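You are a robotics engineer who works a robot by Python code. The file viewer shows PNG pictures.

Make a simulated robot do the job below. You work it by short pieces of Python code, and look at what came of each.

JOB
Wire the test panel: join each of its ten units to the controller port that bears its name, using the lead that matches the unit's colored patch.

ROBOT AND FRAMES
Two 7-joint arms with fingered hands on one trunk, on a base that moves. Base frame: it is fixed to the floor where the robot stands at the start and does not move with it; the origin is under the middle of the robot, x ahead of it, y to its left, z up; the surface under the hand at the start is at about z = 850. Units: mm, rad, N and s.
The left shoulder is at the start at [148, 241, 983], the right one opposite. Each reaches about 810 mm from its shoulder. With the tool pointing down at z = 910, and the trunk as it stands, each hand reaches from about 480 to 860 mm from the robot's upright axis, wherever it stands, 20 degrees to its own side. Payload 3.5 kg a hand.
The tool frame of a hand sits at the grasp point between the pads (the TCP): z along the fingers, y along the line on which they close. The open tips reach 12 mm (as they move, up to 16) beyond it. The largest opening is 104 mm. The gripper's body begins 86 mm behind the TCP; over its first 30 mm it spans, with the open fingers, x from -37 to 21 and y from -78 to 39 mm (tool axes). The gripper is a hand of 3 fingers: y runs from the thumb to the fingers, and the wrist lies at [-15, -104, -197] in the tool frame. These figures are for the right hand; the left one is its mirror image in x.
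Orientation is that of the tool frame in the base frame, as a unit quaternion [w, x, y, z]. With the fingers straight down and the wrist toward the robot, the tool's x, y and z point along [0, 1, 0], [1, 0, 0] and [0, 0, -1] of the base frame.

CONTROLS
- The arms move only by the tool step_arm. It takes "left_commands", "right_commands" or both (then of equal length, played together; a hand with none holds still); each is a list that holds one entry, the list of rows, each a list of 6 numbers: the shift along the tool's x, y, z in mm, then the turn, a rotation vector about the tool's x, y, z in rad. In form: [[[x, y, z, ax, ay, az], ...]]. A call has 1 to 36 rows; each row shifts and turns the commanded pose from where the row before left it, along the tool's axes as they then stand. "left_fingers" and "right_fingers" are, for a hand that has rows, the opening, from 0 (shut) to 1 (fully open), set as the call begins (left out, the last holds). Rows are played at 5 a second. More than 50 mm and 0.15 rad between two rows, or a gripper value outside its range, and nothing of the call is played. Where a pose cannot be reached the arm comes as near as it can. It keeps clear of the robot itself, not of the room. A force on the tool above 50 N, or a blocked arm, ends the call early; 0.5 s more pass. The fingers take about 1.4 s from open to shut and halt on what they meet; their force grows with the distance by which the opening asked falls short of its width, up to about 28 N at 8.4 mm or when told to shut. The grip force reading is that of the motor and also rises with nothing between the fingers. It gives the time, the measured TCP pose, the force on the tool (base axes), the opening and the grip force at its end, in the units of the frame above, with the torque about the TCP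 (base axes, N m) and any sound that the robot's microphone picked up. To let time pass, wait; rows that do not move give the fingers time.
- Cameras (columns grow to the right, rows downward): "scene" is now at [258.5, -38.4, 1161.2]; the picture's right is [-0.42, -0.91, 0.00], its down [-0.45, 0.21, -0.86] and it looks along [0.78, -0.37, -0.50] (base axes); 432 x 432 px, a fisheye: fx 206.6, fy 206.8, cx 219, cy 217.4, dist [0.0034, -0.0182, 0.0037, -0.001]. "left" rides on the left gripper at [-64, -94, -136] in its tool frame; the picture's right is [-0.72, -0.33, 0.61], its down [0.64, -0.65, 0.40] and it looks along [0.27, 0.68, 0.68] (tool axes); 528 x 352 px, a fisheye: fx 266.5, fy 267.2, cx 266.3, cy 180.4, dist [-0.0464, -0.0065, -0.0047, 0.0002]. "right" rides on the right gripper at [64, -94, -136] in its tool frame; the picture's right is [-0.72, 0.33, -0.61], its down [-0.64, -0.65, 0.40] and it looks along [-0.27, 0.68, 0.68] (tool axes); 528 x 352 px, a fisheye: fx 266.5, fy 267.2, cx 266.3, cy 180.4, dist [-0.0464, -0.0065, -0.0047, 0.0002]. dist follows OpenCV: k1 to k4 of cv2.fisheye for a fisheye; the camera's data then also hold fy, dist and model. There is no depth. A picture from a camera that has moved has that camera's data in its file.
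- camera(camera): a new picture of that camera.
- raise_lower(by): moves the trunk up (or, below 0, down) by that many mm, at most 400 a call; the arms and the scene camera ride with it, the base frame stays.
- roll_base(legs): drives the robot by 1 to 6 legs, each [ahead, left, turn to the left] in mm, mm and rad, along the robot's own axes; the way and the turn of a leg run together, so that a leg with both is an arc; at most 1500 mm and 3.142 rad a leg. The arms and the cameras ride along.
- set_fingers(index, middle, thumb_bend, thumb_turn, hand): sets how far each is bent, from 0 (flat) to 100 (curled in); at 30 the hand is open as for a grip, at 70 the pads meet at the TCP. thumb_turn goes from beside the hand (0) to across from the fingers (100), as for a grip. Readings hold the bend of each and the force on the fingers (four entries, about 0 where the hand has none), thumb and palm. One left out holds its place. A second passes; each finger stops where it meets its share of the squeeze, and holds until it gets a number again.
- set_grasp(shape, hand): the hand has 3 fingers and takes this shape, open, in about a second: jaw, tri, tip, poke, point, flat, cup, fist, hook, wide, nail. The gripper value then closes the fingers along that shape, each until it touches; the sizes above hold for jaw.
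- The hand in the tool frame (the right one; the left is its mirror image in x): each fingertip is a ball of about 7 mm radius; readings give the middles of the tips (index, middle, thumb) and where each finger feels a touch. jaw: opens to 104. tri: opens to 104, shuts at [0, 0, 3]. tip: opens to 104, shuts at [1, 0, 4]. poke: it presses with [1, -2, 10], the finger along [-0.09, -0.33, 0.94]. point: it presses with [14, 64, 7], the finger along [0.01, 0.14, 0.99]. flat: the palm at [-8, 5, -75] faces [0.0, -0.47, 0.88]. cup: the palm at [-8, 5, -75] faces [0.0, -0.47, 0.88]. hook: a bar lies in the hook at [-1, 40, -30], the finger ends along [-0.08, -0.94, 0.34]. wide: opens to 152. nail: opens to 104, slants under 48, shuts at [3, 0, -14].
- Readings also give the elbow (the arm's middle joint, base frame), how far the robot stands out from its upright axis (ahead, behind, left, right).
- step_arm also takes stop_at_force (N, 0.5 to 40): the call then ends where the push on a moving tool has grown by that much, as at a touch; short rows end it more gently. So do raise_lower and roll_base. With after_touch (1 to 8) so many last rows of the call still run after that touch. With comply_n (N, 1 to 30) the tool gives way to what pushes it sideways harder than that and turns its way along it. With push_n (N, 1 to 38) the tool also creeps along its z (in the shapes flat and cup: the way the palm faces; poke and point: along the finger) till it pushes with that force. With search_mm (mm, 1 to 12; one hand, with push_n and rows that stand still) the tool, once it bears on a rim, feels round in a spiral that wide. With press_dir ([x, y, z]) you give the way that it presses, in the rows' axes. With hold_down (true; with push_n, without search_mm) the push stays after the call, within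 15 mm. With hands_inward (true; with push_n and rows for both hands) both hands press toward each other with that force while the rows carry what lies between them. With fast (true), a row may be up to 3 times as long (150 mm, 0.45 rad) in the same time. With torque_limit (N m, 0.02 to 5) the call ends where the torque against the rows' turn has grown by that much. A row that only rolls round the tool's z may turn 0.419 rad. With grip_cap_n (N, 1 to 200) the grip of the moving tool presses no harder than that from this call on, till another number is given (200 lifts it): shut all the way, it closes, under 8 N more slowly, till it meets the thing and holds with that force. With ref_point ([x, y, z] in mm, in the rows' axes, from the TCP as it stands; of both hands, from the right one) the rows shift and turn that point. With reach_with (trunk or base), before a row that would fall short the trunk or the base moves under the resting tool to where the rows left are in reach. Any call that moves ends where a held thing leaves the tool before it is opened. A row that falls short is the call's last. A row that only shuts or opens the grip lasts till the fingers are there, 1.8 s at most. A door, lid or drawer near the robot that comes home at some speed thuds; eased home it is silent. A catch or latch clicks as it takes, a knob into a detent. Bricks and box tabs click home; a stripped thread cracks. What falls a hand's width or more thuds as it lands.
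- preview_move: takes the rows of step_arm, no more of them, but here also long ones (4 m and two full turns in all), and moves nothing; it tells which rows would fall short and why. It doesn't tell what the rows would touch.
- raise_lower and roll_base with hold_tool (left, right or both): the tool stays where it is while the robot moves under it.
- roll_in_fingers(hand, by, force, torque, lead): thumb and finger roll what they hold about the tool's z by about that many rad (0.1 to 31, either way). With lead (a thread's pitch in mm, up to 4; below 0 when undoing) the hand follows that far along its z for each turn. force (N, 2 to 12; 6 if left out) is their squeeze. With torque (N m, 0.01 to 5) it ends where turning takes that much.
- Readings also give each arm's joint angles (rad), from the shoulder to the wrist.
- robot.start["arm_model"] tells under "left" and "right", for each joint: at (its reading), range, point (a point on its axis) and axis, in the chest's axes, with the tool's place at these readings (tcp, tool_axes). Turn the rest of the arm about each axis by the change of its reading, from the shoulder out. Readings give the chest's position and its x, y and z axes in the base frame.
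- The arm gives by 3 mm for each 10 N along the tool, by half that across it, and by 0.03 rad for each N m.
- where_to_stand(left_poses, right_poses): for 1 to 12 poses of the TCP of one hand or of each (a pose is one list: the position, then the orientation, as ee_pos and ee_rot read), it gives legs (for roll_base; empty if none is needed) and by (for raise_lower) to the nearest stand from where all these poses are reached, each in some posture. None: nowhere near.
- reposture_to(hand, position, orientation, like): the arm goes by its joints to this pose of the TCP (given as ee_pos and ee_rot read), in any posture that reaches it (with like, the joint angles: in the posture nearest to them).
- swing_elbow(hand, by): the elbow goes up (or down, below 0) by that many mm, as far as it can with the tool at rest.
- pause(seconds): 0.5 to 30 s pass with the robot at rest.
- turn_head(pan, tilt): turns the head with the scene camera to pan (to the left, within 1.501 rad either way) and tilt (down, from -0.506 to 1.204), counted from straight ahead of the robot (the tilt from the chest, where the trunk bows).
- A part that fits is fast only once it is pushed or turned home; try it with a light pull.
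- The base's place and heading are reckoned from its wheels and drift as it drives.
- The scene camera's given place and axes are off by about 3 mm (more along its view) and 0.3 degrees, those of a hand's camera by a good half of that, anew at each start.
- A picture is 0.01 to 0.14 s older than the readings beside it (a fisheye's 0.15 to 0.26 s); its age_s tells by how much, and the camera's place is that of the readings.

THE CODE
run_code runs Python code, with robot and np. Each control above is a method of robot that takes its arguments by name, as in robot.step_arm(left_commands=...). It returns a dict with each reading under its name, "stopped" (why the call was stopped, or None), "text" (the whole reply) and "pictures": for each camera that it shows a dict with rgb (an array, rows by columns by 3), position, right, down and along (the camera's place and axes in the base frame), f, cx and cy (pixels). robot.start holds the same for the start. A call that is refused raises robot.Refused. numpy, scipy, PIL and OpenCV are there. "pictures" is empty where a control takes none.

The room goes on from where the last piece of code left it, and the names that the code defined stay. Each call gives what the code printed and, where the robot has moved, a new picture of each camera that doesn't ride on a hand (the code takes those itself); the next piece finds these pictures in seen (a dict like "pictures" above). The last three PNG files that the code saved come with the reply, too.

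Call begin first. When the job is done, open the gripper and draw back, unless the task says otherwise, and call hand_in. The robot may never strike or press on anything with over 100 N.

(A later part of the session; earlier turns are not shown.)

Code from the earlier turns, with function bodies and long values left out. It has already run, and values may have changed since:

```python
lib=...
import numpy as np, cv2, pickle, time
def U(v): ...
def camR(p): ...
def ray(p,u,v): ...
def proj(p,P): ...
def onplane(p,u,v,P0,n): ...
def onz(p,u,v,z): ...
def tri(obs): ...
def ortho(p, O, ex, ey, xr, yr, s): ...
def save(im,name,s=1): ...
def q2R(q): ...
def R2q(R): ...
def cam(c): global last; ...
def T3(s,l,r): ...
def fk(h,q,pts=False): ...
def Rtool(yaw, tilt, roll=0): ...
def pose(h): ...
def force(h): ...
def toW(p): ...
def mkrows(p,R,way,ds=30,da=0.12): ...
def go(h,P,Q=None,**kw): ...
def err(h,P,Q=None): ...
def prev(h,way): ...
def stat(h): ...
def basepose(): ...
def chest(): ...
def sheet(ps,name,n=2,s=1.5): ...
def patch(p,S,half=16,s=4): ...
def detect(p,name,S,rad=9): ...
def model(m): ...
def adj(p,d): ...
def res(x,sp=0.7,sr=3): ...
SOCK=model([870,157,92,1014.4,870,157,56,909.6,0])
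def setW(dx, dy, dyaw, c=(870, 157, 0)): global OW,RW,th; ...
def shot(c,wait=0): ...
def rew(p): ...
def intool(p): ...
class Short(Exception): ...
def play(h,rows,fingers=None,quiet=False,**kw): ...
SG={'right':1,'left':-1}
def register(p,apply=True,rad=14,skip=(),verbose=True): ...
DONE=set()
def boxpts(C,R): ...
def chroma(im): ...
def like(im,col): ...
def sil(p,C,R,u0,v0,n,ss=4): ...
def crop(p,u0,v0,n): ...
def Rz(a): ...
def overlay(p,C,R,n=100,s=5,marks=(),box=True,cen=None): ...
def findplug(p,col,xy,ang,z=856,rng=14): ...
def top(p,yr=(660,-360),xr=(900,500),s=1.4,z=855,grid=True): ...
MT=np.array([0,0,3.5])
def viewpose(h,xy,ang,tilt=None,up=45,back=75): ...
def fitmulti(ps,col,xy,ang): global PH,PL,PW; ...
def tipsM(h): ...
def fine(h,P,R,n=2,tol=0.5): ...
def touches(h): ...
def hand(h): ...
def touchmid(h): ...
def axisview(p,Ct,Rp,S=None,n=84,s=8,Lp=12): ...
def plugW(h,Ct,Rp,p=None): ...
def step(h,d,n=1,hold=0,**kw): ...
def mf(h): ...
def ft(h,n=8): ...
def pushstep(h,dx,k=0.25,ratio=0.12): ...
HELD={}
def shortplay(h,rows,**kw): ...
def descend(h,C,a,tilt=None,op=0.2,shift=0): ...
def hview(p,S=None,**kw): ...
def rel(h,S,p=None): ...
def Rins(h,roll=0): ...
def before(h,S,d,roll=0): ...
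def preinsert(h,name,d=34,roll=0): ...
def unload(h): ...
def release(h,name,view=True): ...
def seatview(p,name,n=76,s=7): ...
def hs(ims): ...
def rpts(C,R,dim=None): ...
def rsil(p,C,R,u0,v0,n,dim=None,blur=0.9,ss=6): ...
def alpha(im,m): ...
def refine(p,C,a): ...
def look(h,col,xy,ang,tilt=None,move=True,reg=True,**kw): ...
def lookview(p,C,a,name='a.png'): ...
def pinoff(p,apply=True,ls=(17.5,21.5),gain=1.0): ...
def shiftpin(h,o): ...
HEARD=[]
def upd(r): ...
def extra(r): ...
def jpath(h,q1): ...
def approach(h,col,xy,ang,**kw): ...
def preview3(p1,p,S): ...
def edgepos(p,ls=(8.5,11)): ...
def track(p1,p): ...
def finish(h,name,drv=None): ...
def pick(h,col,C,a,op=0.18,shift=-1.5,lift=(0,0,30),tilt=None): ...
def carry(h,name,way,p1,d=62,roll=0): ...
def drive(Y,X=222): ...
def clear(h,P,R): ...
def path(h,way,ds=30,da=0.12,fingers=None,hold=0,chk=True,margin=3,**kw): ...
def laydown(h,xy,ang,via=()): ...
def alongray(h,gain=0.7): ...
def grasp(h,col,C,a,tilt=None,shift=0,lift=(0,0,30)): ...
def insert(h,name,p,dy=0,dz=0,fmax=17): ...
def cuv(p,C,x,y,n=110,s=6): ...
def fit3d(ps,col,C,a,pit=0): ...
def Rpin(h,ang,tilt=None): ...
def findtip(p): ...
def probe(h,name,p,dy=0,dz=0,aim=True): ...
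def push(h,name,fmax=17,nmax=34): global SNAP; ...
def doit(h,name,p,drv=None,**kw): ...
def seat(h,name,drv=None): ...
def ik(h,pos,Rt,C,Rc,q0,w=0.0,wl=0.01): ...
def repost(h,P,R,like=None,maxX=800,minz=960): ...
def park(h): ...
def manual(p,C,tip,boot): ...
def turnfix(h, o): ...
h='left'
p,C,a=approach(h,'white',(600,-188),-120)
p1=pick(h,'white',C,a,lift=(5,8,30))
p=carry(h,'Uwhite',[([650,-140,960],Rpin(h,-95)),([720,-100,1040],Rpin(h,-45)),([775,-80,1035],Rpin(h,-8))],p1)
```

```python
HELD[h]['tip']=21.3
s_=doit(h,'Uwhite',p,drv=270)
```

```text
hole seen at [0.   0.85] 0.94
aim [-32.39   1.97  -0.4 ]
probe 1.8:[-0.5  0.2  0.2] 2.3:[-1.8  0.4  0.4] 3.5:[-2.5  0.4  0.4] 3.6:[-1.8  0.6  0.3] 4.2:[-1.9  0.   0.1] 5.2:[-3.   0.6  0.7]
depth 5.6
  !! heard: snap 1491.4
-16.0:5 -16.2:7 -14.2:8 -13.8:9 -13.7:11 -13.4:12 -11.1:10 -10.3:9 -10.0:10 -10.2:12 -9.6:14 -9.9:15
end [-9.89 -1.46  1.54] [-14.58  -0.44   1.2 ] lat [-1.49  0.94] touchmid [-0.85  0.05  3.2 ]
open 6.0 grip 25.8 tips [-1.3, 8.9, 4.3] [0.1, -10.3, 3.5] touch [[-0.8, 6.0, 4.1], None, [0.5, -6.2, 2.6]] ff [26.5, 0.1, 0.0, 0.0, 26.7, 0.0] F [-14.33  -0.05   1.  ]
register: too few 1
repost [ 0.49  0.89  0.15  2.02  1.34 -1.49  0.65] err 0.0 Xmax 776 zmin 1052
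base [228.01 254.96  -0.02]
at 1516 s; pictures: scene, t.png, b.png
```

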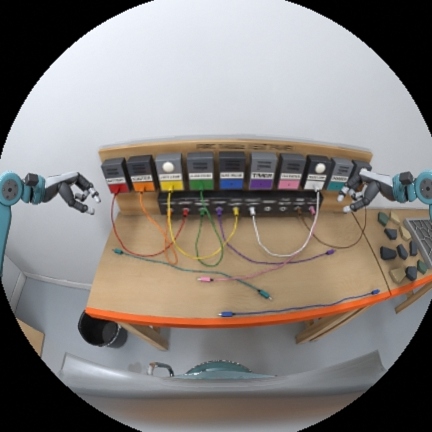

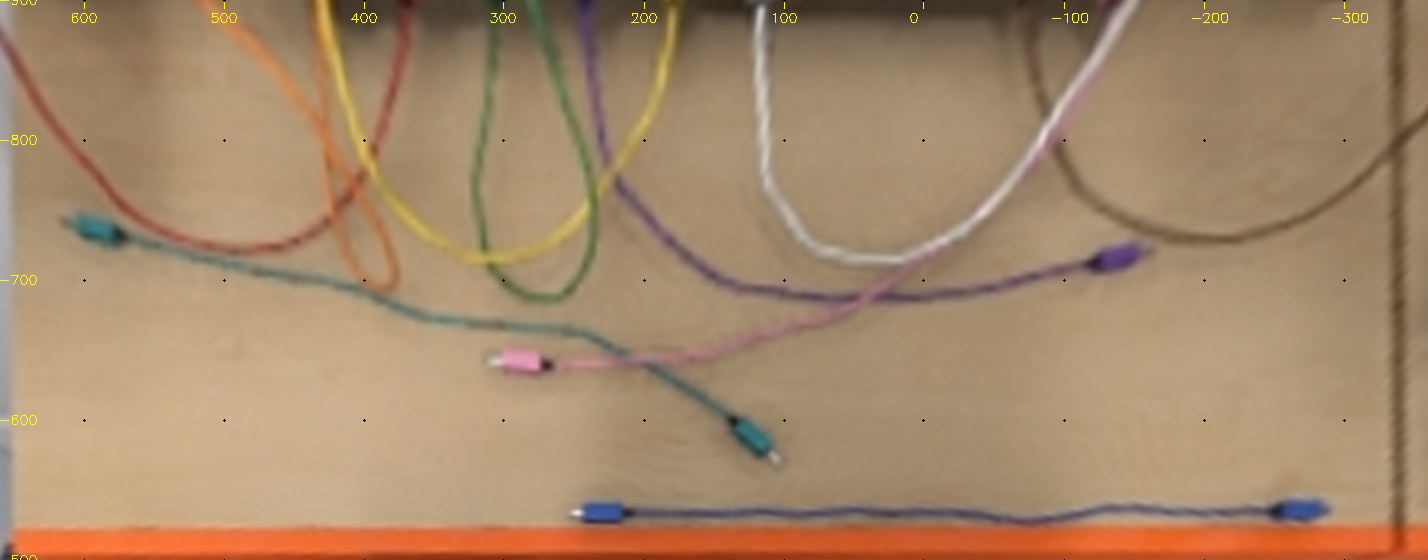

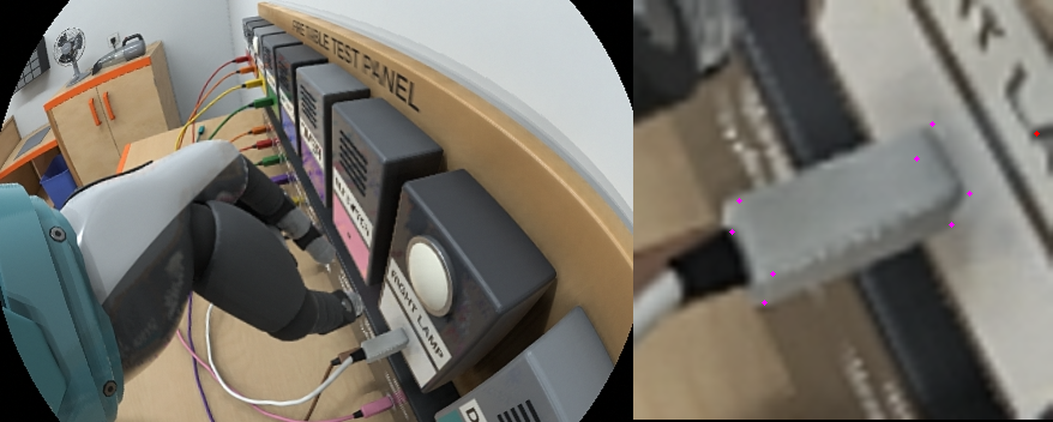

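```python
h='right'
drive(240,X=205)
P,R=viewpose(h,(533,229),90); way=[([640,120,990],R),(P,R)]
print(prev(h,way+[([533,229,862],R)]).split('\n')[0])
path(h,way,fingers=0.2,hold=2)
p,C,a=look(h,'blue',(533,229),90,move=False); stat(h); lookview(p,C,a)
```

```text
base [204.59 241.77  -0.02]  
every row is in reach
register: too few 0
blue [531.72 232.34 855.8 ] ang 90.5 q 0.62 [25.84 10.81] cost 64
right p [533.5 154.1 900. ] z [ 0.    0.71 -0.71] F [-0.47 -0.17  0.7 ] open 20.8 grip 0.2 q [-0.1   0.71 -0.5   2.38  0.43 -0.81  1.12] elb [ 228.7  -186.81  997.7 ]
at 1521 s; pictures: scene, a.png
```

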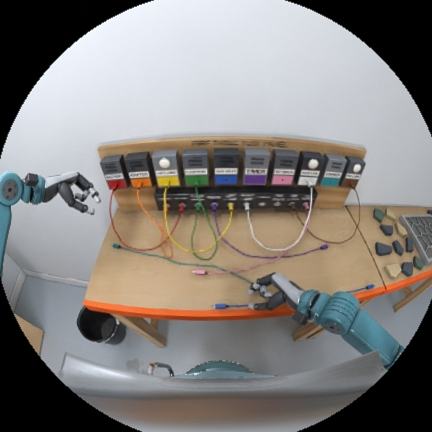

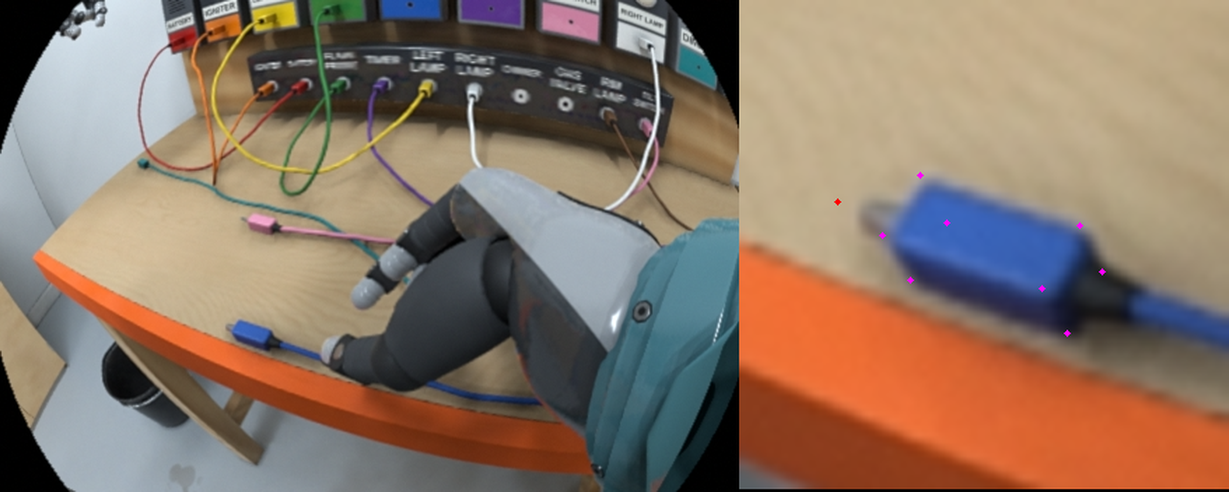

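```python
p1=pick(h,'blue',C,a,lift=(12,0,30)); findtip(p1)
p=carry(h,'Pblue',[([610,240,950],Rpin(h,90)),([690,230,1030],Rpin(h,70)),([745,100,1010],Rpin(h,25)),([775,30,950],Rpin(h,3))],p1)
```

```text
down: M-want [-0.75  0.51  1.14] F [ 0.49 -0.46  1.2 ] touch [None, None, [-4.6, -19.2, 12.1]] stopped
open 7.9 grip 4.6 tips [1.3, 9.8, 3.5] [0.9, -12.2, 3.4] touch [[0.5, 5.4, 6.1], None, [0.1, -7.9, 3.9]] ff [5.7, 0.1, 0.0, 0.0, 4.9, 0.0] F [0.97 0.24 1.1 ]
open 7.6 grip 10.4 tips [1.6, 8.3, 5.0] [0.9, -12.4, 2.7] touch [[1.3, 4.4, 4.2], None, [0.8, -7.6, 3.1]] ff [9.8, 0.0, 0.1, 0.0, 9.8, 0.0] F [-0.2  -0.92 -0.9 ]
Ct [-0.99 -1.23  6.61] touchmid [ 1.28 -1.23  3.57]
pin offset -0.42 width 4.6
tip at 21.4
register n=3 [-0.02  0.   -0.61  0.08] rms 0.13
register n=4 [ 2.   -0.87 -0.23 -0.01] rms 0.27
rel cam [-33.07  -1.58  -1.78] arm [-33.65  -0.14  -2.16]
open 8.1 grip 10.5 tips [1.6, 8.3, 5.0] [1.2, -11.8, 2.9] touch [[1.2, 4.7, 4.3], None, [1.0, -7.0, 2.4]] ff [8.9, 0.1, 0.0, 0.0, 8.8, 0.1] F [-0.03  0.09  0.  ]
right p [832.39  15.96 912.6 ] z [ 0.71  0.   -0.71] F [-0.03  0.09  0.  ] open 8.1 grip 10.5 q [ 0.69  0.07 -0.57  1.37 -0.57 -1.55  2.26] elb [436.33  -9.42 996.3 ]
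in-hand shift -0.40
at 1559 s; pictures: scene, a.png
```

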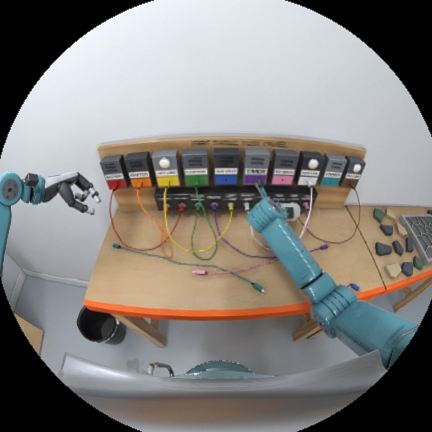

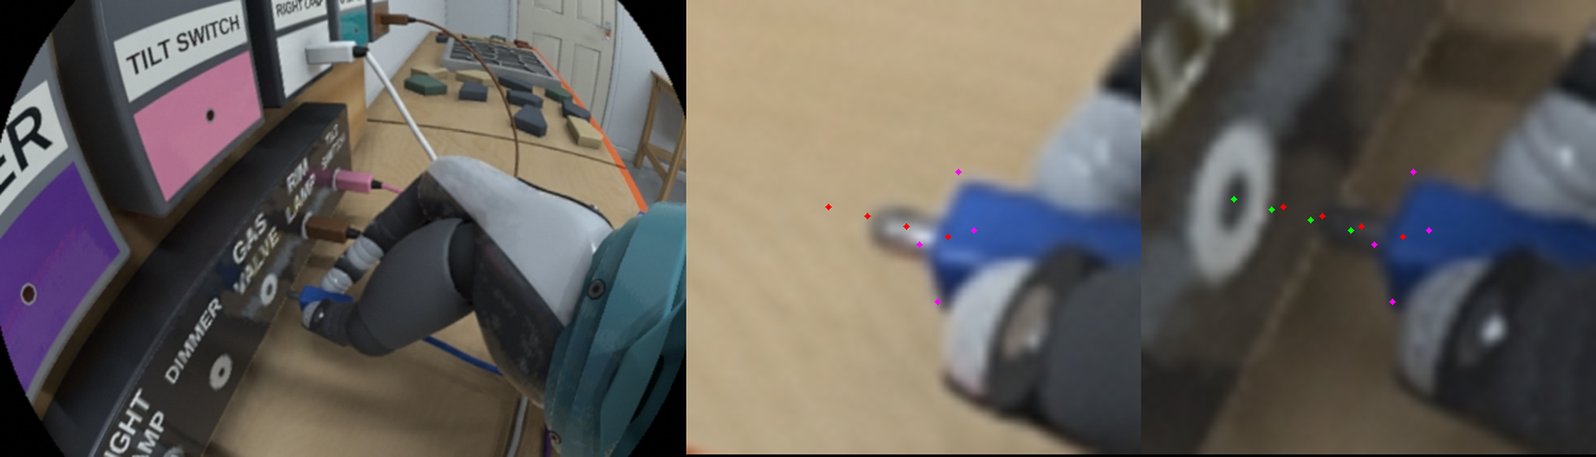

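```python
lib31=r'''
SIDE=12
def release(h,name,view=True):
    S=SOCK[name]; unload(h)
    shortplay(h,[[0]*6]*5,fingers=0.22); DONE.add(name); col=HELD.pop(h)['col']
    p,R0=pose(h); go(h,p+[-12,0,30],R0,ds=8,stop_at_force=4)
    go(h,[815,S[1]-SG[h]*SIDE,S[2]+45],Rpin(h,0,40),ds=15,hold=2,stop_at_force=4); pa=shot(h,0.6); register(pa)
    return pa
def finish(h,name,drv=None):
    pa=release(h,name); S=SOCK[name]
    go(h,[765,S[1]-SG[h]*SIDE,1110],Rpin(h,SG[h]*10,40),stop_at_force=4)
    try: park(h)
    except AssertionError:
        go(h,[750,S[1]-SG[h]*SIDE,1170],Rpin(h,SG[h]*25,40),chk=False); park(h)
    if drv is not None: drive(drv)
    s_=shot('scene',0.5); save(top(s_),'t.png'); save(hs([pa['rgb'],seatview(pa,name,n=70,s=5)]),'b.png',1.2)
    return s_
def park(h):
    bx,by,_=basepose(); p,R=pose(h); T=np.array([bx+470,by-SG[h]*300,1110.])
    if p[0]>770 or p[2]<1040: go(h,[min(p[0],760),p[1],max(p[2],1100)],R,chk=False)
    repost(h,T,Rtool(0,SG[h]*35),minz=1040)
'''
exec(lib31)
shiftpin(h,0.4); HELD[h]['tip']=22
s_=doit(h,'Pblue',p,drv=-60)
```

```text
hole seen at [0.09 0.2 ] 0.73
aim [-33.07  -1.67  -1.98]
probe 2.3:[-0.4 -0.3 -0.8] 2.8:[-2.2 -1.3 -0.5] 3.4:[-2.4 -0.3  0.1] 2.2:[-2.9  0.6  0.5] 2.2:[-3.1  0.5  0.5] 2.5:[-4.8 -0.3  0.6]
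depth 2.9
-18.6:5 -19.3:7 -17.4:9 -16.9:12 -16.9:12 -16.7:13 -16.4:15 -16.3:15 -14.5:15 -14.7:13 -14.7:15 -13.2:17 -13.3:16 -12.5:16 -12.3:14 -12.4:16 -11.8:16 -11.5:15 -11.7:15 -11.8:16 -11.0:17
end [-10.97   1.68   2.92] [-16.86   0.11   1.29] lat [-0.56  1.76] touchmid [-1.55 -0.6   2.9 ]
open 6.2 grip 25.7 tips [1.6, 8.3, 5.0] [-4.8, -9.7, 1.0] touch [[0.8, 4.6, 4.1], None, [-4.4, -5.9, 0.9]] ff [24.0, 0.0, 0.0, 0.0, 26.5, 0.0] F [-14.99   0.06   0.  ]
at 1591 s; pictures: scene, b.png
```

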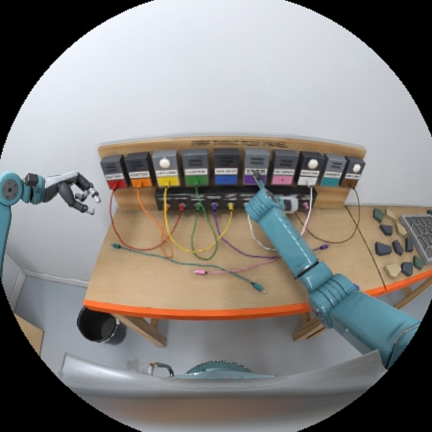

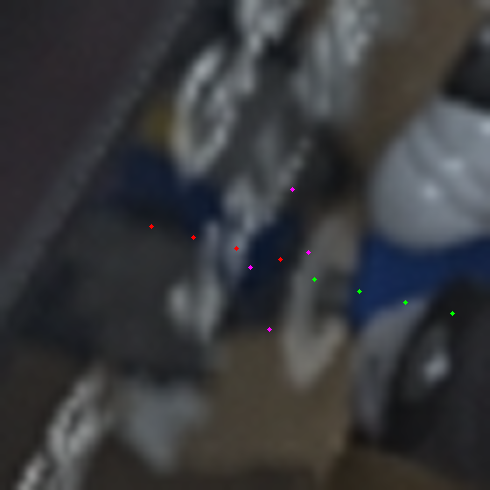

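```python
S=SOCK['Pblue']; print(ft(h,4)[:2])
unload(h); print(rel(h,S),mf(h)); hand(h); print(ft(h,4)[:2])
p4=shot(h,0.5); print(rel(h,S,p4))
save(hs([overlay(p4,S-[19,0,0],np.eye(3),n=90,s=8)]),'b.png')
```

```text
(array([-15.32,   0.1 ,   1.01]), array([ 16.81,  27.25, -80.  ]))
[-13.15   0.47   2.15] [-2.23  0.09  0.38]
open 6.5 grip 25.8 tips [0.8, 9.0, 3.3] [-1.3, -11.1, 2.3] touch [[1.0, 5.3, 3.8], None, [-1.2, -6.7, 2.7]] ff [23.3, 0.1, 0.0, 0.0, 23.8, 0.0] F [-2.15 -0.24  0.6 ]
(array([-2.62,  0.59,  0.56]), array([  5.55,  -0.67, -15.  ]))
[-11.86   0.97   3.03]
at 1599 s; pictures: scene, b.png
```

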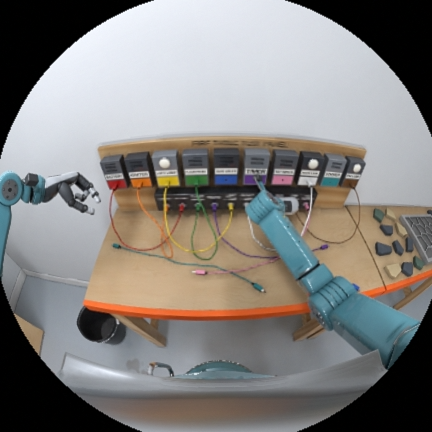

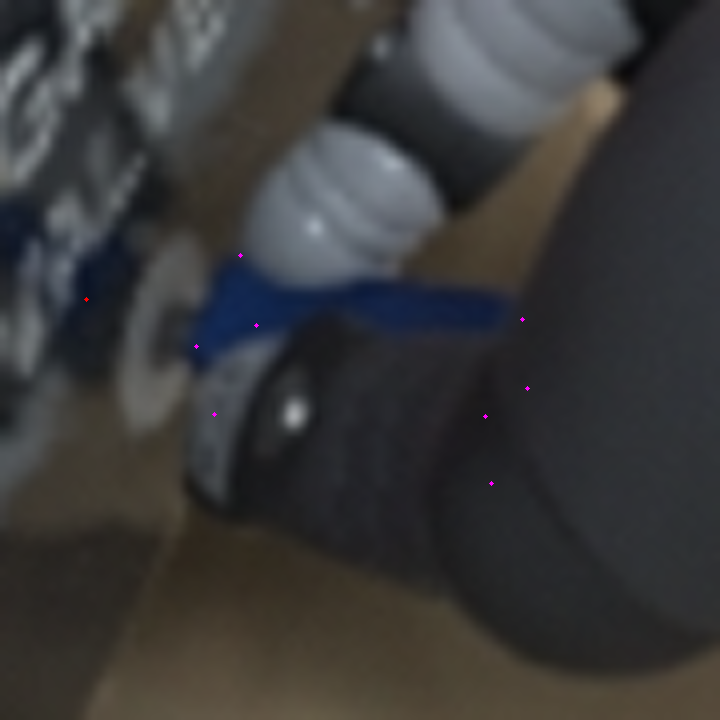

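```python
step(h,[0,0,-1.0],1,hold=3); print(mf(h),rel(h,S))
for i in range(4):
    step(h,[-0.6,0,0],1,hold=4); print(mf(h),rel(h,S))
    if mf(h)[0]>1.0: break
p5=shot(h,0.5)
save(hs([overlay(p_,S-[19,0,0],np.eye(3),n=80,s=6) for p_ in (p4,p5)]),'b.png')
```

```text
[-1.58 -0.15  1.22] [-12.79   1.55   1.25]
[-0.32 -0.03  1.16] [-13.25   1.61   0.74]
[ 1.7  -0.35  0.03] [-13.59   1.38   1.45]
at 1603 s; pictures: scene, b.png
```

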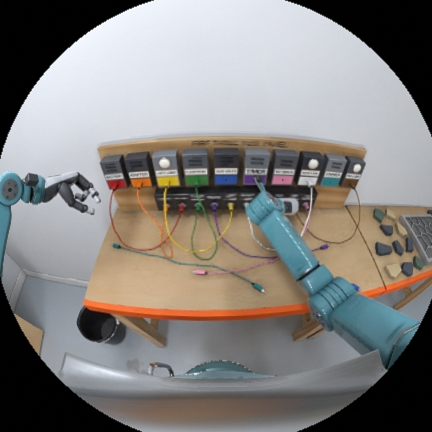

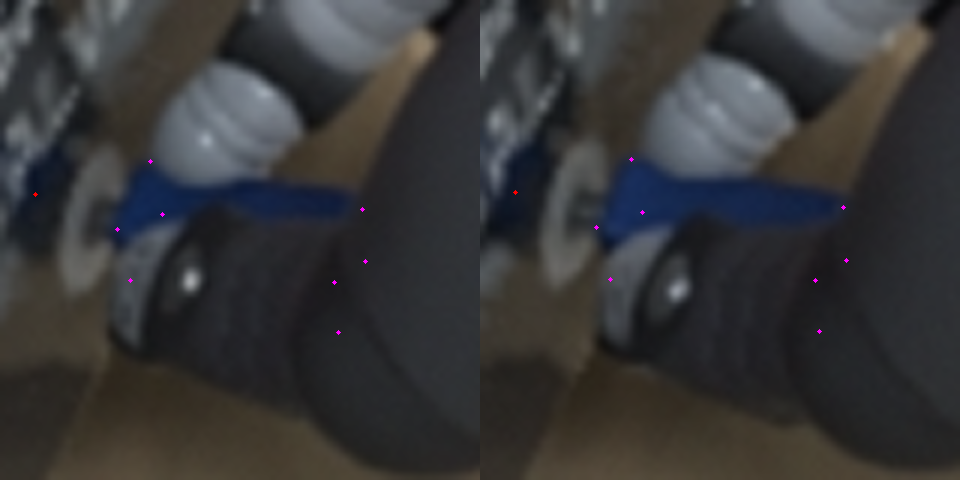

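```python
for i in range(6):
    step(h,[0.9,0,0],1,hold=3)
    if mf(h)[0]<-5: break
print(mf(h)); step(h,[-1.2,0,0],1,hold=3); print(mf(h))
shortplay(h,[[0]*6]*6,fingers=0.18)
R=Rpin(h,0); T=S+[-21.5,0,0.6]-R@MT
go(h,T,R,ds=3,hold=3,stop_at_force=3); print(fine(h,T,R))
p5=shot(h,0.6); register(p5,apply=False); hand(h)
Hh=HELD[h]; Hh['Rp']=R.T; Hh['Ct']=MT+R.T@np.array([2.5,0,-0.6]); print(rel(h,S,p5),rel(h,S))
save(hs([overlay(p5,S-[19,0,0],np.eye(3),n=80,s=7),hview(p5,S,n=80,s=7)]),'b.png')
```

```text
[-5.26 -0.08  1.04]
[-1.69 -0.08  0.87]
(array([0.  , 0.84, 1.67]), array([ 0.2 ,  0.04, -0.01]))
register n=3 [-1.12  1.99  0.66 -5.89] rms 0.46
open 19.1 grip 0.0 tips [0.6, 17.0, 3.6] [-1.2, -18.2, 3.5] touch None ff [0.0, 0.0, 0.0, 0.1, 0.0, 0.0] F [ 0.42 -0.28 -0.7 ]
[-19.68   0.21  -0.52] [-18.87  -0.91  -1.57]
at 1616 s; pictures: scene, b.png
```

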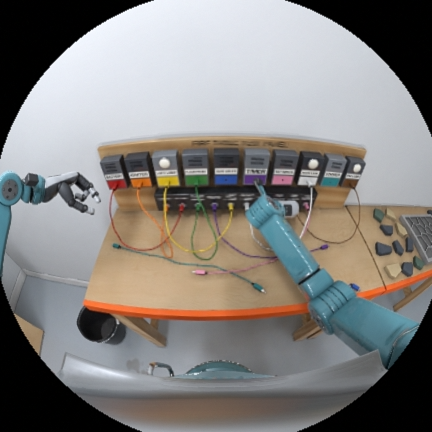

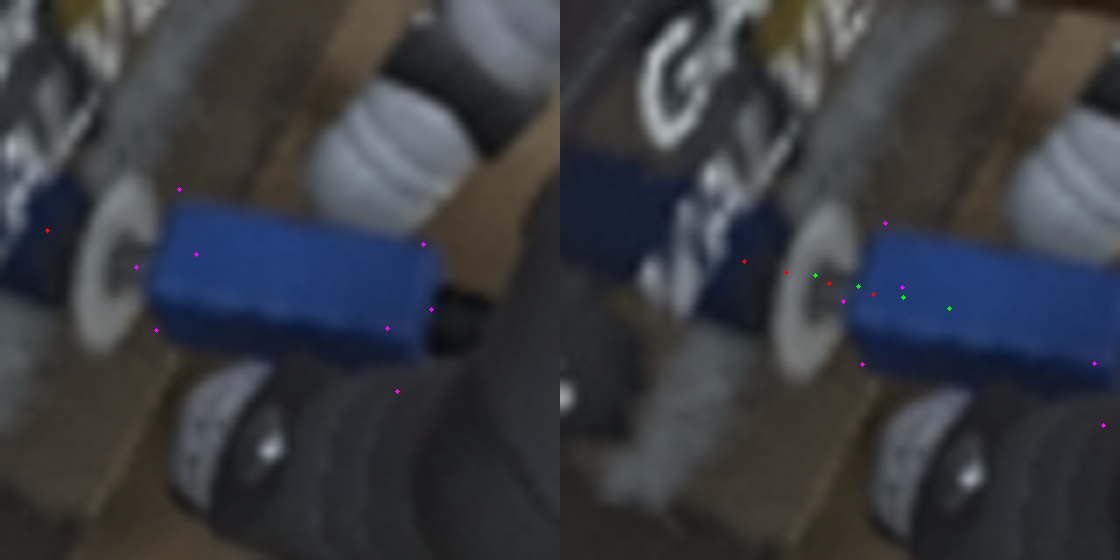

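```python
shortplay(h,[[0]*6]*8,fingers=0.0,grip_cap_n=8); hand(h); print(mf(h))
shortplay(h,[[0]*6]*4,fingers=0.0,grip_cap_n=24); hand(h); print(mf(h))
step(h,[0,1.2,0],1,hold=4); print(mf(h),rel(h,S))
p5=shot(h,0.6); d=detect(p5,'Pblue',S,4); print(d[0]-S,d[1],rel(h,d[0],p5),touchmid(h))
save(hview(p5,d[0],n=80,s=7),'b.png')
```

```text
open 8.3 grip 7.5 tips [0.4, 9.2, 3.5] [-0.1, -12.8, 3.3] touch [[0.0, 4.9, 4.1], None, [0.7, -6.8, 2.5]] ff [7.1, 0.1, 0.0, 0.0, 6.7, 0.0] F [-0.4  -0.36  1.1 ]
[ 0.01 -0.33 -0.14]
open 7.1 grip 24.1 tips [0.4, 9.2, 3.5] [0.6, -12.0, 2.1] touch [[0.6, 5.7, 4.0], None, [0.4, -7.1, 1.8]] ff [21.8, 0.1, 0.0, 0.0, 21.4, 0.0] F [0.68 0.77 0.4 ]
[ 0.24 -0.51  0.15]
[-0.55 -1.86  0.3 ] [-18.98   0.85  -1.07]
[ 0.    1.46 -2.19] 0.5331263542175293 [-19.3    0.12  -0.35] [ 1.55 -1.65  3.2 ]
at 1621 s; pictures: scene, b.png
```

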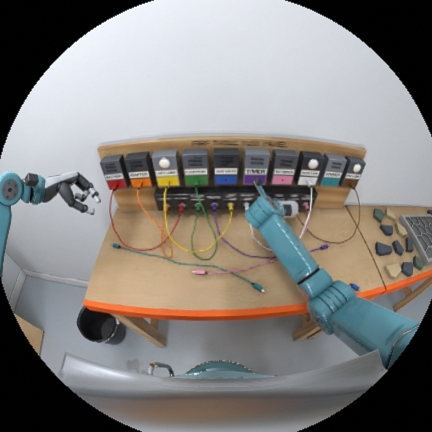

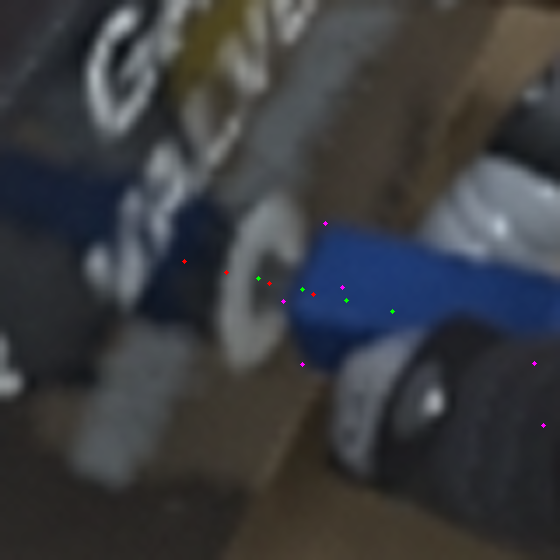

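```python
lib32=r'''
def push(h,name,fmax=17,nmax=34,rat=0.08):
    S=SOCK[name]; log=[]; hi=0; n0=len(HEARD); after=0; lat=np.zeros(2)
    shortplay(h,[[0]*6]*3,fingers=0.0,grip_cap_n=26)
    for i in range(nmax):
        F=mf(h); f=-F[0]
        d=pushstep(h,1.2 if f<9 else (0.8 if f<fmax-2 else 0.25),ratio=rat if f>7 else 0); lat+=d[1:]; F=mf(h); e=rel(h,S); log.append('%.1f:%.0f'%(e[0],-F[0]))
        if np.hypot(F[1],F[2])>7 or np.linalg.norm(lat)>3.0: print('SIDE',lat); break
        if len(HEARD)>n0:
            after+=1
            if after>=3 and -F[0]>13.8: hi+=2
        elif -F[0]>fmax-2.5: hi+=0.8
        if hi>=4 or -F[0]>fmax+2 or e[0]>-6.5: break
    print(' '.join(log)); print('end',rel(h,S),mf(h),'lat',lat,'touchmid',touchmid(h))
    upd(robot.pause(seconds=1.0))
    global SNAP; SNAP=any('snap' in l for t,l in HEARD[n0:])
    return shot(h)
'''
exec(lib32)
p3=push(h,'Pblue',fmax=18,rat=0); hand(h)
save(hview(p3,S,n=80,s=7),'b.png')
```

```text
SIDE [-3.16  0.06]
-18.8:2 -18.3:4 -17.8:6 -17.0:7 -16.6:10 -17.2:12 -17.1:13
end [-17.15  -1.04  -1.89] [-12.52  -0.54  -0.31] lat [-3.16  0.06] touchmid [0.35 0.   2.8 ]
open 7.0 grip 25.9 tips [0.4, 9.2, 3.5] [-0.3, -10.7, 2.3] touch [[1.0, 5.7, 4.4], None, [0.0, -5.5, 2.2]] ff [24.6, 0.1, 0.0, 0.1, 25.5, 0.1] F [-12.22  -0.86  -0.1 ]
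at 1629 s; pictures: scene, b.png
```

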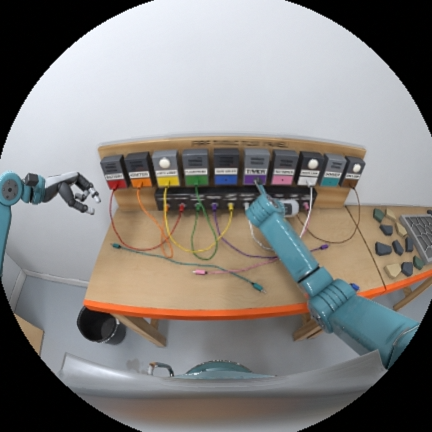

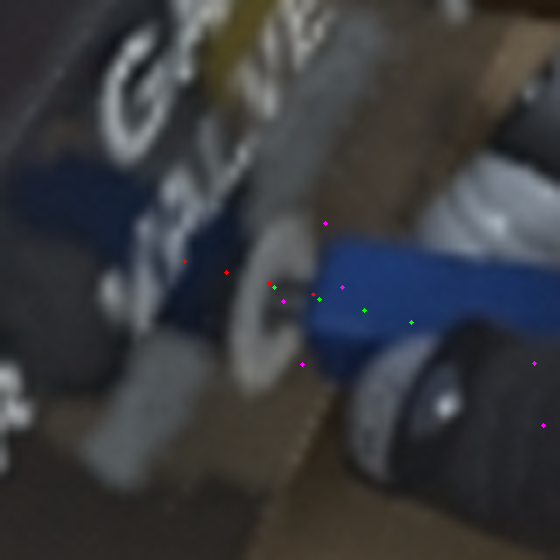

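```python
n0=len(HEARD)
for d in [(0,0.8,0.3),(0,0.8,0.3),(0,0.8,0.3),(0.4,0.6,0),(0.4,0,0.8),(0.4,0.6,0),(0.3,0,-0.8),(0.3,0,-0.8)]:
    step(h,d,1,hold=4); F=mf(h); print(d,rel(h,S),F)
    if len(HEARD)>n0 or np.hypot(F[1],F[2])>5 or F[0]<-18: break
p3=shot(h,0.5); hand(h)
save(hview(p3,S,n=80,s=7),'b.png')
```

```text
(0, 0.8, 0.3) [-17.28  -0.66  -1.79] [-12.95   0.14  -0.16]
  !! heard: snap 1631.2
(0, 0.8, 0.3) [-14.73   1.42  -0.88] [-8.47 -0.29  0.13]
open 7.0 grip 25.9 tips [0.4, 9.2, 3.5] [1.0, -11.3, 2.2] touch [[1.4, 5.1, 4.7], None, [1.9, -6.4, 1.9]] ff [23.8, 0.0, 0.1, 0.1, 24.2, 0.1] F [-7.85  0.27  0.1 ]
at 1632 s; pictures: scene, b.png
```

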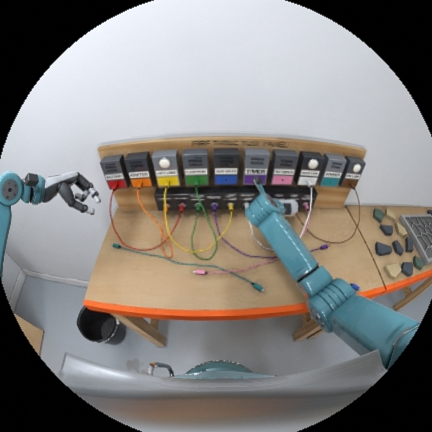

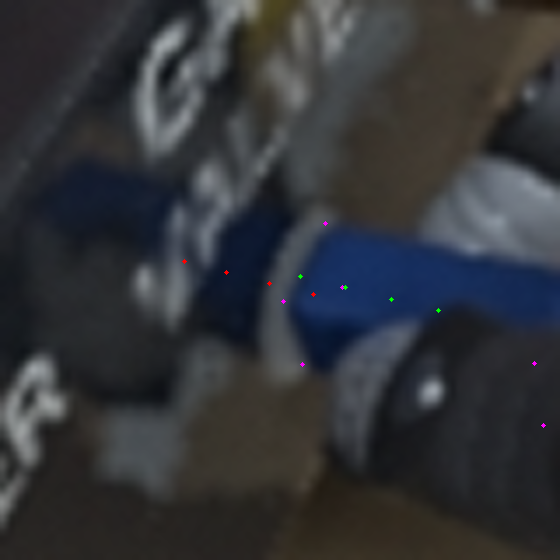

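```python
lib33=r'''
def home(h,S):
    hi=0; log=[]
    for i in range(10):
        F=mf(h); pushstep(h,1.1 if -F[0]<11 else 0.6,ratio=0.05); F=mf(h); log.append('%.1f:%.0f'%(rel(h,S)[0],-F[0]))
        if -F[0]>13.8: hi+=1
        if hi>=2 or -F[0]>17: break
    print('home',' '.join(log))
def push(h,name,fmax=13.0):
    global SNAP
    S=SOCK[name]; log=[]; n0=len(HEARD); snap=lambda: any('snap' in l for t,l in HEARD[n0:])
    shortplay(h,[[0]*6]*3,fingers=0.0,grip_cap_n=26)
    for i in range(18):
        f=-mf(h)[0]; step(h,[1.2 if f<9 else 0.8,SG[h]*0.08,-0.04],1,hold=3); F=mf(h); e=rel(h,S); log.append('%.1f:%.0f'%(e[0],-F[0]))
        if snap() or -F[0]>fmax or np.hypot(F[1],F[2])>5 or e[0]>-9: break
    print(' '.join(log),'F',mf(h))
    if not snap() and np.hypot(*mf(h)[1:])<5:
        cur=np.zeros(2); log=[]
        for y,z in [(.8,0),(1.6,0),(1.2,-1),(0,-1.5),(-1,-1),(-1.3,0),(-.8,1),(0,1.4),(1.2,1),(2.2,0),(1.6,-1.6),(0,0)]:
            t=np.array([SG[h]*y,z]); f=-mf(h)[0]; step(h,[0.4 if f<fmax else 0,*(t-cur)],1,hold=4); cur=t; F=mf(h); log.append(str(np.round(F,0)))
            if snap() or np.hypot(F[1],F[2])>6: break
        print('rock',' '.join(log))
    SNAP=snap()
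    if SNAP: home(h,S)
    else: unload(h)
    print('end',rel(h,S),mf(h),'touchmid',touchmid(h))
    upd(robot.pause(seconds=0.5))
    return shot(h)
'''
exec(lib33)
home(h,S)
s_=finish(h,'Pblue',drv=-130)
```

```text
home -14.2:9 -14.7:11 -14.5:13 -14.4:12 -14.4:13 -14.2:15 -13.5:17
register n=4 [-1.38  1.41  0.56 -1.36] rms 0.14
repost [ 0.59  0.9   0.04  1.99  1.34 -1.48  0.67] err 0.0 Xmax 775 zmin 1053
base [ 218.83 -139.8    -0.02]
at 1661 s; pictures: scene, t.png, b.png
```

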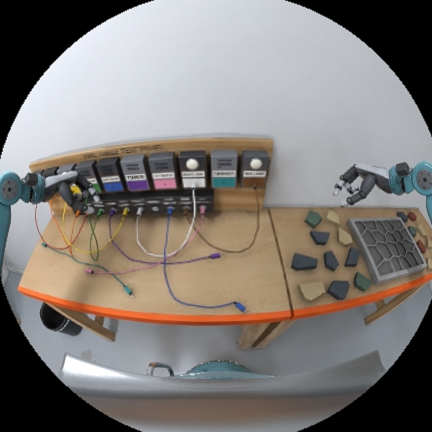

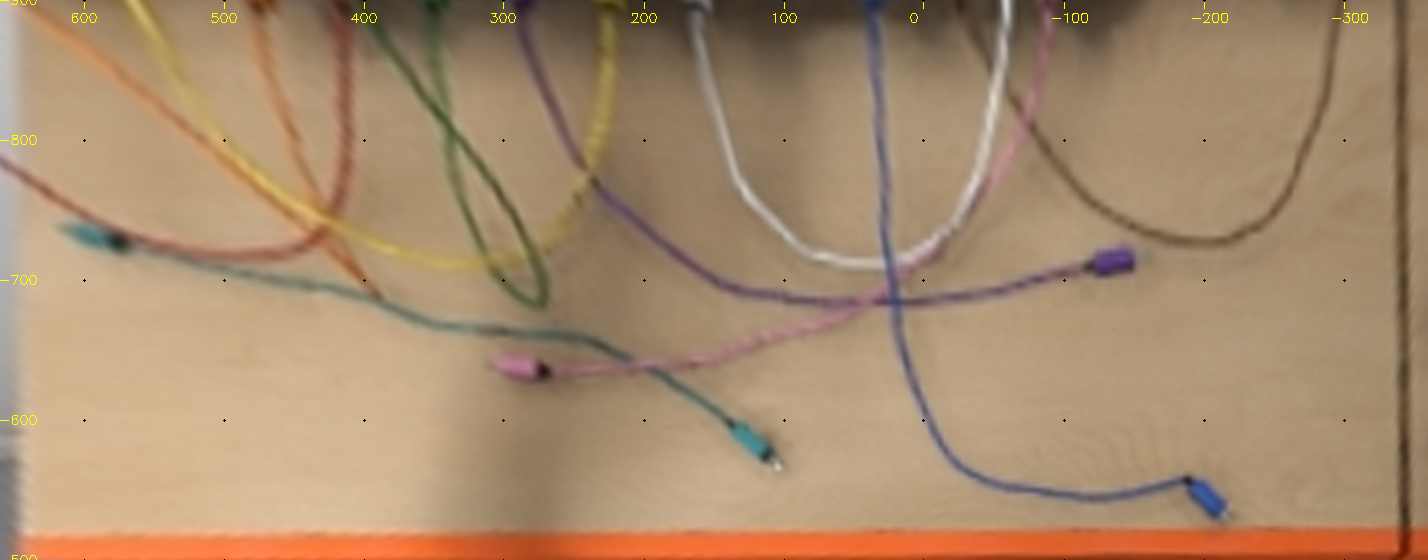

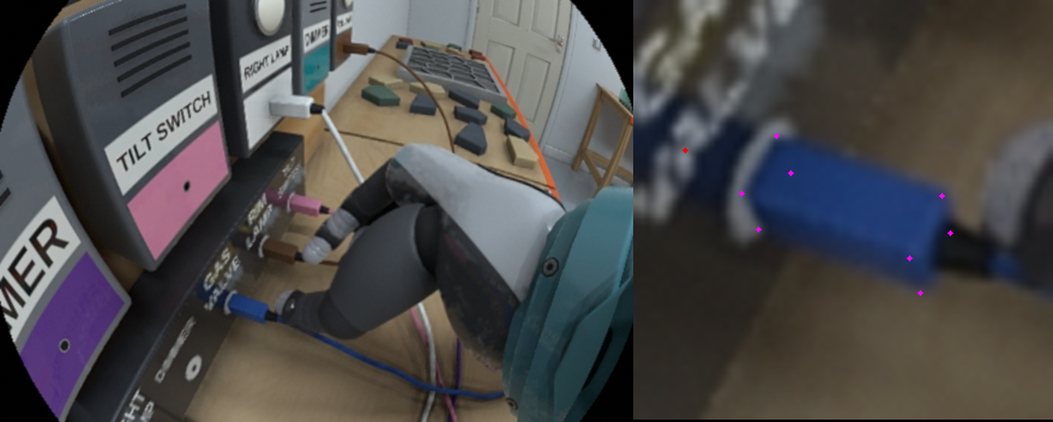

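```python
print(DONE)
s_=shot('scene',1.0)
try:
    top(s_)
except Exception as e:
    print('top',e)
```

```text
{'Uorange', 'Uyellow', 'Uwhite', 'Pblue', 'Pyellow', 'Ppurple', 'Ugreen', 'Ubrown', 'Pgreen', 'Pred', 'Pwhite', 'Ured', 'Pbrown', 'Ppink', 'Porange'}
at 1662 s; pictures: scene
```

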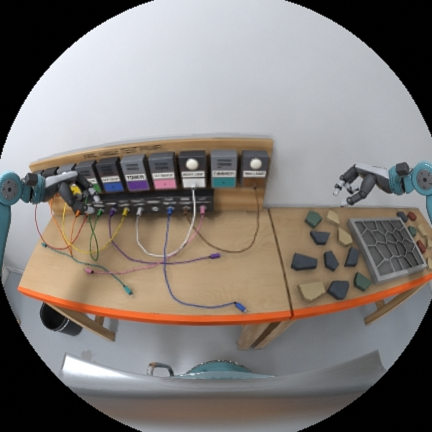

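```python
src=open('lib.py').read()
print(len(src))
libs=[k for k in globals() if k.startswith('lib')]
print(libs)
import re
def lastdef(n,src):
    idx=[m.start() for m in re.finditer(r'^def '+n+r'\(',src,re.M)]
    if not idx: return None
    i=idx[-1]
    m=re.search(r'^\S',src[i+4:].split('\n',1)[1],re.M)
    head=src[i:].split('\n',1)[0]
    body=src[i:].split('\n',1)[1]
    return head+'\n'+(body[:m.start()] if m else body)
for n in ['approach','look','lookview','viewpose','pick','findtip','carry','doit','seat','push','home','finish','laydown','drive','park','go','path','shiftpin','top']:
    print(lastdef(n,src))
```

```text
2390
['lib', 'lib2', 'lib3', 'lib4', 'lib5', 'lib6', 'lib7', 'lib8', 'lib9', 'lib10', 'lib11', 'lib12', 'lib13', 'lib14', 'lib15', 'lib16', 'lib17', 'lib18', 'lib19', 'lib20', 'lib21', 'lib22', 'lib23', 'lib24', 'lib25', 'lib26', 'lib27', 'lib28', 'lib29', 'lib30', 'lib31', 'lib32', 'lib33']
None
None
None
None
None
None
None
None
None
None
None
None
None
None
None
None
None
None
None
at 1662 s; pictures: none, as the robot has not moved
```

```python
allsrc='\n'.join([lib]+[globals()['lib%d'%i] for i in range(2,34)])
for n in ['approach','look','lookview','viewpose','pick','findtip','carry','doit','seat','push','home','finish','laydown','drive','park','go','path','shiftpin','top']:
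    print(lastdef(n,allsrc))
```

```text
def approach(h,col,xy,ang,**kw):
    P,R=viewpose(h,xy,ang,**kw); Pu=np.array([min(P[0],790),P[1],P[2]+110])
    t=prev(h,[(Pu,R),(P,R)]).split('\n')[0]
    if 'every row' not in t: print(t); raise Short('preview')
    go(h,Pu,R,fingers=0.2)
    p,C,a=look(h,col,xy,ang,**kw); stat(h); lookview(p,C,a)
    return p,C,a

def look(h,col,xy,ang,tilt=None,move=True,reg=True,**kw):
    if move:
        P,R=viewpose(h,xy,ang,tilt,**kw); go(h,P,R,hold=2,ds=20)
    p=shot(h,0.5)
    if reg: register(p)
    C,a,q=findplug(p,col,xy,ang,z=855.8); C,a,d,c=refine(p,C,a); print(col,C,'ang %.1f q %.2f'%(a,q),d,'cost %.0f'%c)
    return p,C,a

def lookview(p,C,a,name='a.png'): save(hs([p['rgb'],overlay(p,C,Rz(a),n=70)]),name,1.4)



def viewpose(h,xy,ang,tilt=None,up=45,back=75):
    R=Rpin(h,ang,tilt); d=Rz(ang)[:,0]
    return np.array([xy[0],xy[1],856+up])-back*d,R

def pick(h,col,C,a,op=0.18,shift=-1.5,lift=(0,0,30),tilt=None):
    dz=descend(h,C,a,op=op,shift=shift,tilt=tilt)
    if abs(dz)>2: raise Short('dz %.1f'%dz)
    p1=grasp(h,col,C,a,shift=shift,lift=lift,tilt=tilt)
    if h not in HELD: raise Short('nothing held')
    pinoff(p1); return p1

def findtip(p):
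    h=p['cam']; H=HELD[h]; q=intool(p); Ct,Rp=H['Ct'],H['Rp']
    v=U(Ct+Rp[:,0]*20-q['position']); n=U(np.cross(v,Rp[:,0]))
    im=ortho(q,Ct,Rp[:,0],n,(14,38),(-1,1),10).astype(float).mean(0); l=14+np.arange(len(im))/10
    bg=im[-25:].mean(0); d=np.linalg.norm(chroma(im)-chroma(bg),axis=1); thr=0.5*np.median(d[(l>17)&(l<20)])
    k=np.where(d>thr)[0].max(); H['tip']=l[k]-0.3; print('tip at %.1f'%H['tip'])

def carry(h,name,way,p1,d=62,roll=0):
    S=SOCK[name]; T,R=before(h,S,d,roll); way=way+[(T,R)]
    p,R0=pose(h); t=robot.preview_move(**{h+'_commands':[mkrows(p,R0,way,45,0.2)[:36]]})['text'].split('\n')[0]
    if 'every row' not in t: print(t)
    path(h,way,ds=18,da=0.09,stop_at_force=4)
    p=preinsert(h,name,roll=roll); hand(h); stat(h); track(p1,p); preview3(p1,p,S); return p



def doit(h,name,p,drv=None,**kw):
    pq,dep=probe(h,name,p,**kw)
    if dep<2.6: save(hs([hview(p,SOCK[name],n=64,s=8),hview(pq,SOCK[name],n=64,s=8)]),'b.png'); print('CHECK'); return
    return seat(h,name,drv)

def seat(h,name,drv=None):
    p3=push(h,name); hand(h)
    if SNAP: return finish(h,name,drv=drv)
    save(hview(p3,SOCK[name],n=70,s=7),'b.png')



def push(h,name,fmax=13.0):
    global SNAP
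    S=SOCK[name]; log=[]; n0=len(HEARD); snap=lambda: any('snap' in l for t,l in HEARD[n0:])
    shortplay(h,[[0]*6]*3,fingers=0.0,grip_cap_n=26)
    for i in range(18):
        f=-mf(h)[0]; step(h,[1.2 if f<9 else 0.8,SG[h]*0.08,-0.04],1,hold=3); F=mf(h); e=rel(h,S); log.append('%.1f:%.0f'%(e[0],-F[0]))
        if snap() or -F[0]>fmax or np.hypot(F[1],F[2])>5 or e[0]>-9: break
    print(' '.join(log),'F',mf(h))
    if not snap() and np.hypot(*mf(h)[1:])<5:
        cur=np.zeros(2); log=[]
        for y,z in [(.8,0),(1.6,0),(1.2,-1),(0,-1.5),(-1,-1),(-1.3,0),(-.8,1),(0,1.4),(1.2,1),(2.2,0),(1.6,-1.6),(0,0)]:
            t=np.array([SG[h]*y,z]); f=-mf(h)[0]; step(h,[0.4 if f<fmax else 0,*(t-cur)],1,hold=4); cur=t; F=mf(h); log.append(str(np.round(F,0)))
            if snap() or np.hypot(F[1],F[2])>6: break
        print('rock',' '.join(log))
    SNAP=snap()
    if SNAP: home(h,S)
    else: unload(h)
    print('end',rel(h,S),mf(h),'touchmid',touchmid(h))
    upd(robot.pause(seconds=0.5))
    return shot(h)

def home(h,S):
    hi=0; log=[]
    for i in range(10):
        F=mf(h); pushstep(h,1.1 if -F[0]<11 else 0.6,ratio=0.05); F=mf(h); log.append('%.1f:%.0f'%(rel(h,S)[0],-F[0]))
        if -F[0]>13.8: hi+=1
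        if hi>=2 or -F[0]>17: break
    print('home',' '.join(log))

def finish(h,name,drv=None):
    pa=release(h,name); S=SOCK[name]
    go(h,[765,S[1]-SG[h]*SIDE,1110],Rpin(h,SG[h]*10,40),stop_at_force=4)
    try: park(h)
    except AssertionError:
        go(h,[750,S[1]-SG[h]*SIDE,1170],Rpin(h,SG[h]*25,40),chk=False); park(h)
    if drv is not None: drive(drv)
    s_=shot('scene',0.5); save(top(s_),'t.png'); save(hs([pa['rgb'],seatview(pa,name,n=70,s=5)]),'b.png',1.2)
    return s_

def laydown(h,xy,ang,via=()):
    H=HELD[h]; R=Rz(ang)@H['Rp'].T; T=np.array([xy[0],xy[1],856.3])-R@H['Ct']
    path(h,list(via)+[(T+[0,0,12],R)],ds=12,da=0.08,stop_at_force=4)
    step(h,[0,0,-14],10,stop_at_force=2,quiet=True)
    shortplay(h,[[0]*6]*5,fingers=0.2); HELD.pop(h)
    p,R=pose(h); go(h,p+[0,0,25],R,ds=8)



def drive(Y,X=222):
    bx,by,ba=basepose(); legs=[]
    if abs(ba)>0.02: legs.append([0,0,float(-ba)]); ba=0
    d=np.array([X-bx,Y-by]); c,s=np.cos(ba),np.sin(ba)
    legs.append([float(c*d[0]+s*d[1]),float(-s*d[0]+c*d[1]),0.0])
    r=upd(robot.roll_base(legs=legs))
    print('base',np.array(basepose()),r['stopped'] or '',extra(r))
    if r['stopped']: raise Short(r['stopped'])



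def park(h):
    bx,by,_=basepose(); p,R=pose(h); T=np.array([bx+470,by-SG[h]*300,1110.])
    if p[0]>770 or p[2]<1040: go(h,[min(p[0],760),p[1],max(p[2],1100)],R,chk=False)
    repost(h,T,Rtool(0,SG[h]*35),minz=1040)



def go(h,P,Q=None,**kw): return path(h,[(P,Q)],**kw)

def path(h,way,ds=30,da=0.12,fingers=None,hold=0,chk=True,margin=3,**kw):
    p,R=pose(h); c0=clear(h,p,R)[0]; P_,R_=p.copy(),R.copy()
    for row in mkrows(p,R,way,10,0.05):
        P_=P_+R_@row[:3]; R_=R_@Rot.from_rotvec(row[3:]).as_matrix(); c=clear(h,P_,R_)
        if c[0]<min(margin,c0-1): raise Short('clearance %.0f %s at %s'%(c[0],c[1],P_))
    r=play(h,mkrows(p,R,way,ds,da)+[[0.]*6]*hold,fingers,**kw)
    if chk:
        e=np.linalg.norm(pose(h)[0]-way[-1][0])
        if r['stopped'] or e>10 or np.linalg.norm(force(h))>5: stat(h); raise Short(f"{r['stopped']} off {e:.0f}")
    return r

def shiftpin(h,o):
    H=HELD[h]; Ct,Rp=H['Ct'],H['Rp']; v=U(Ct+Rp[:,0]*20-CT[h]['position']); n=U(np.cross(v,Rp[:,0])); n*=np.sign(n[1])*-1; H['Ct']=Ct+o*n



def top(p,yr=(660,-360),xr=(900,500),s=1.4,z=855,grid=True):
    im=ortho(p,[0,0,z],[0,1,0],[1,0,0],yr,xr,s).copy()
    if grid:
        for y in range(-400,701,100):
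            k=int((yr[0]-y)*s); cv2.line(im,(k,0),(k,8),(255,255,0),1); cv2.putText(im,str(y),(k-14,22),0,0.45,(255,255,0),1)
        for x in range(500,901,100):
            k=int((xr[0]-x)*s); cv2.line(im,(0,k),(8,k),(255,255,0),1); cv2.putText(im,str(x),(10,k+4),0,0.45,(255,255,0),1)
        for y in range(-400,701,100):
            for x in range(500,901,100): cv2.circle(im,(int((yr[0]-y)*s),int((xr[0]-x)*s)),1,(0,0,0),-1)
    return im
at 1662 s; pictures: none, as the robot has not moved
```

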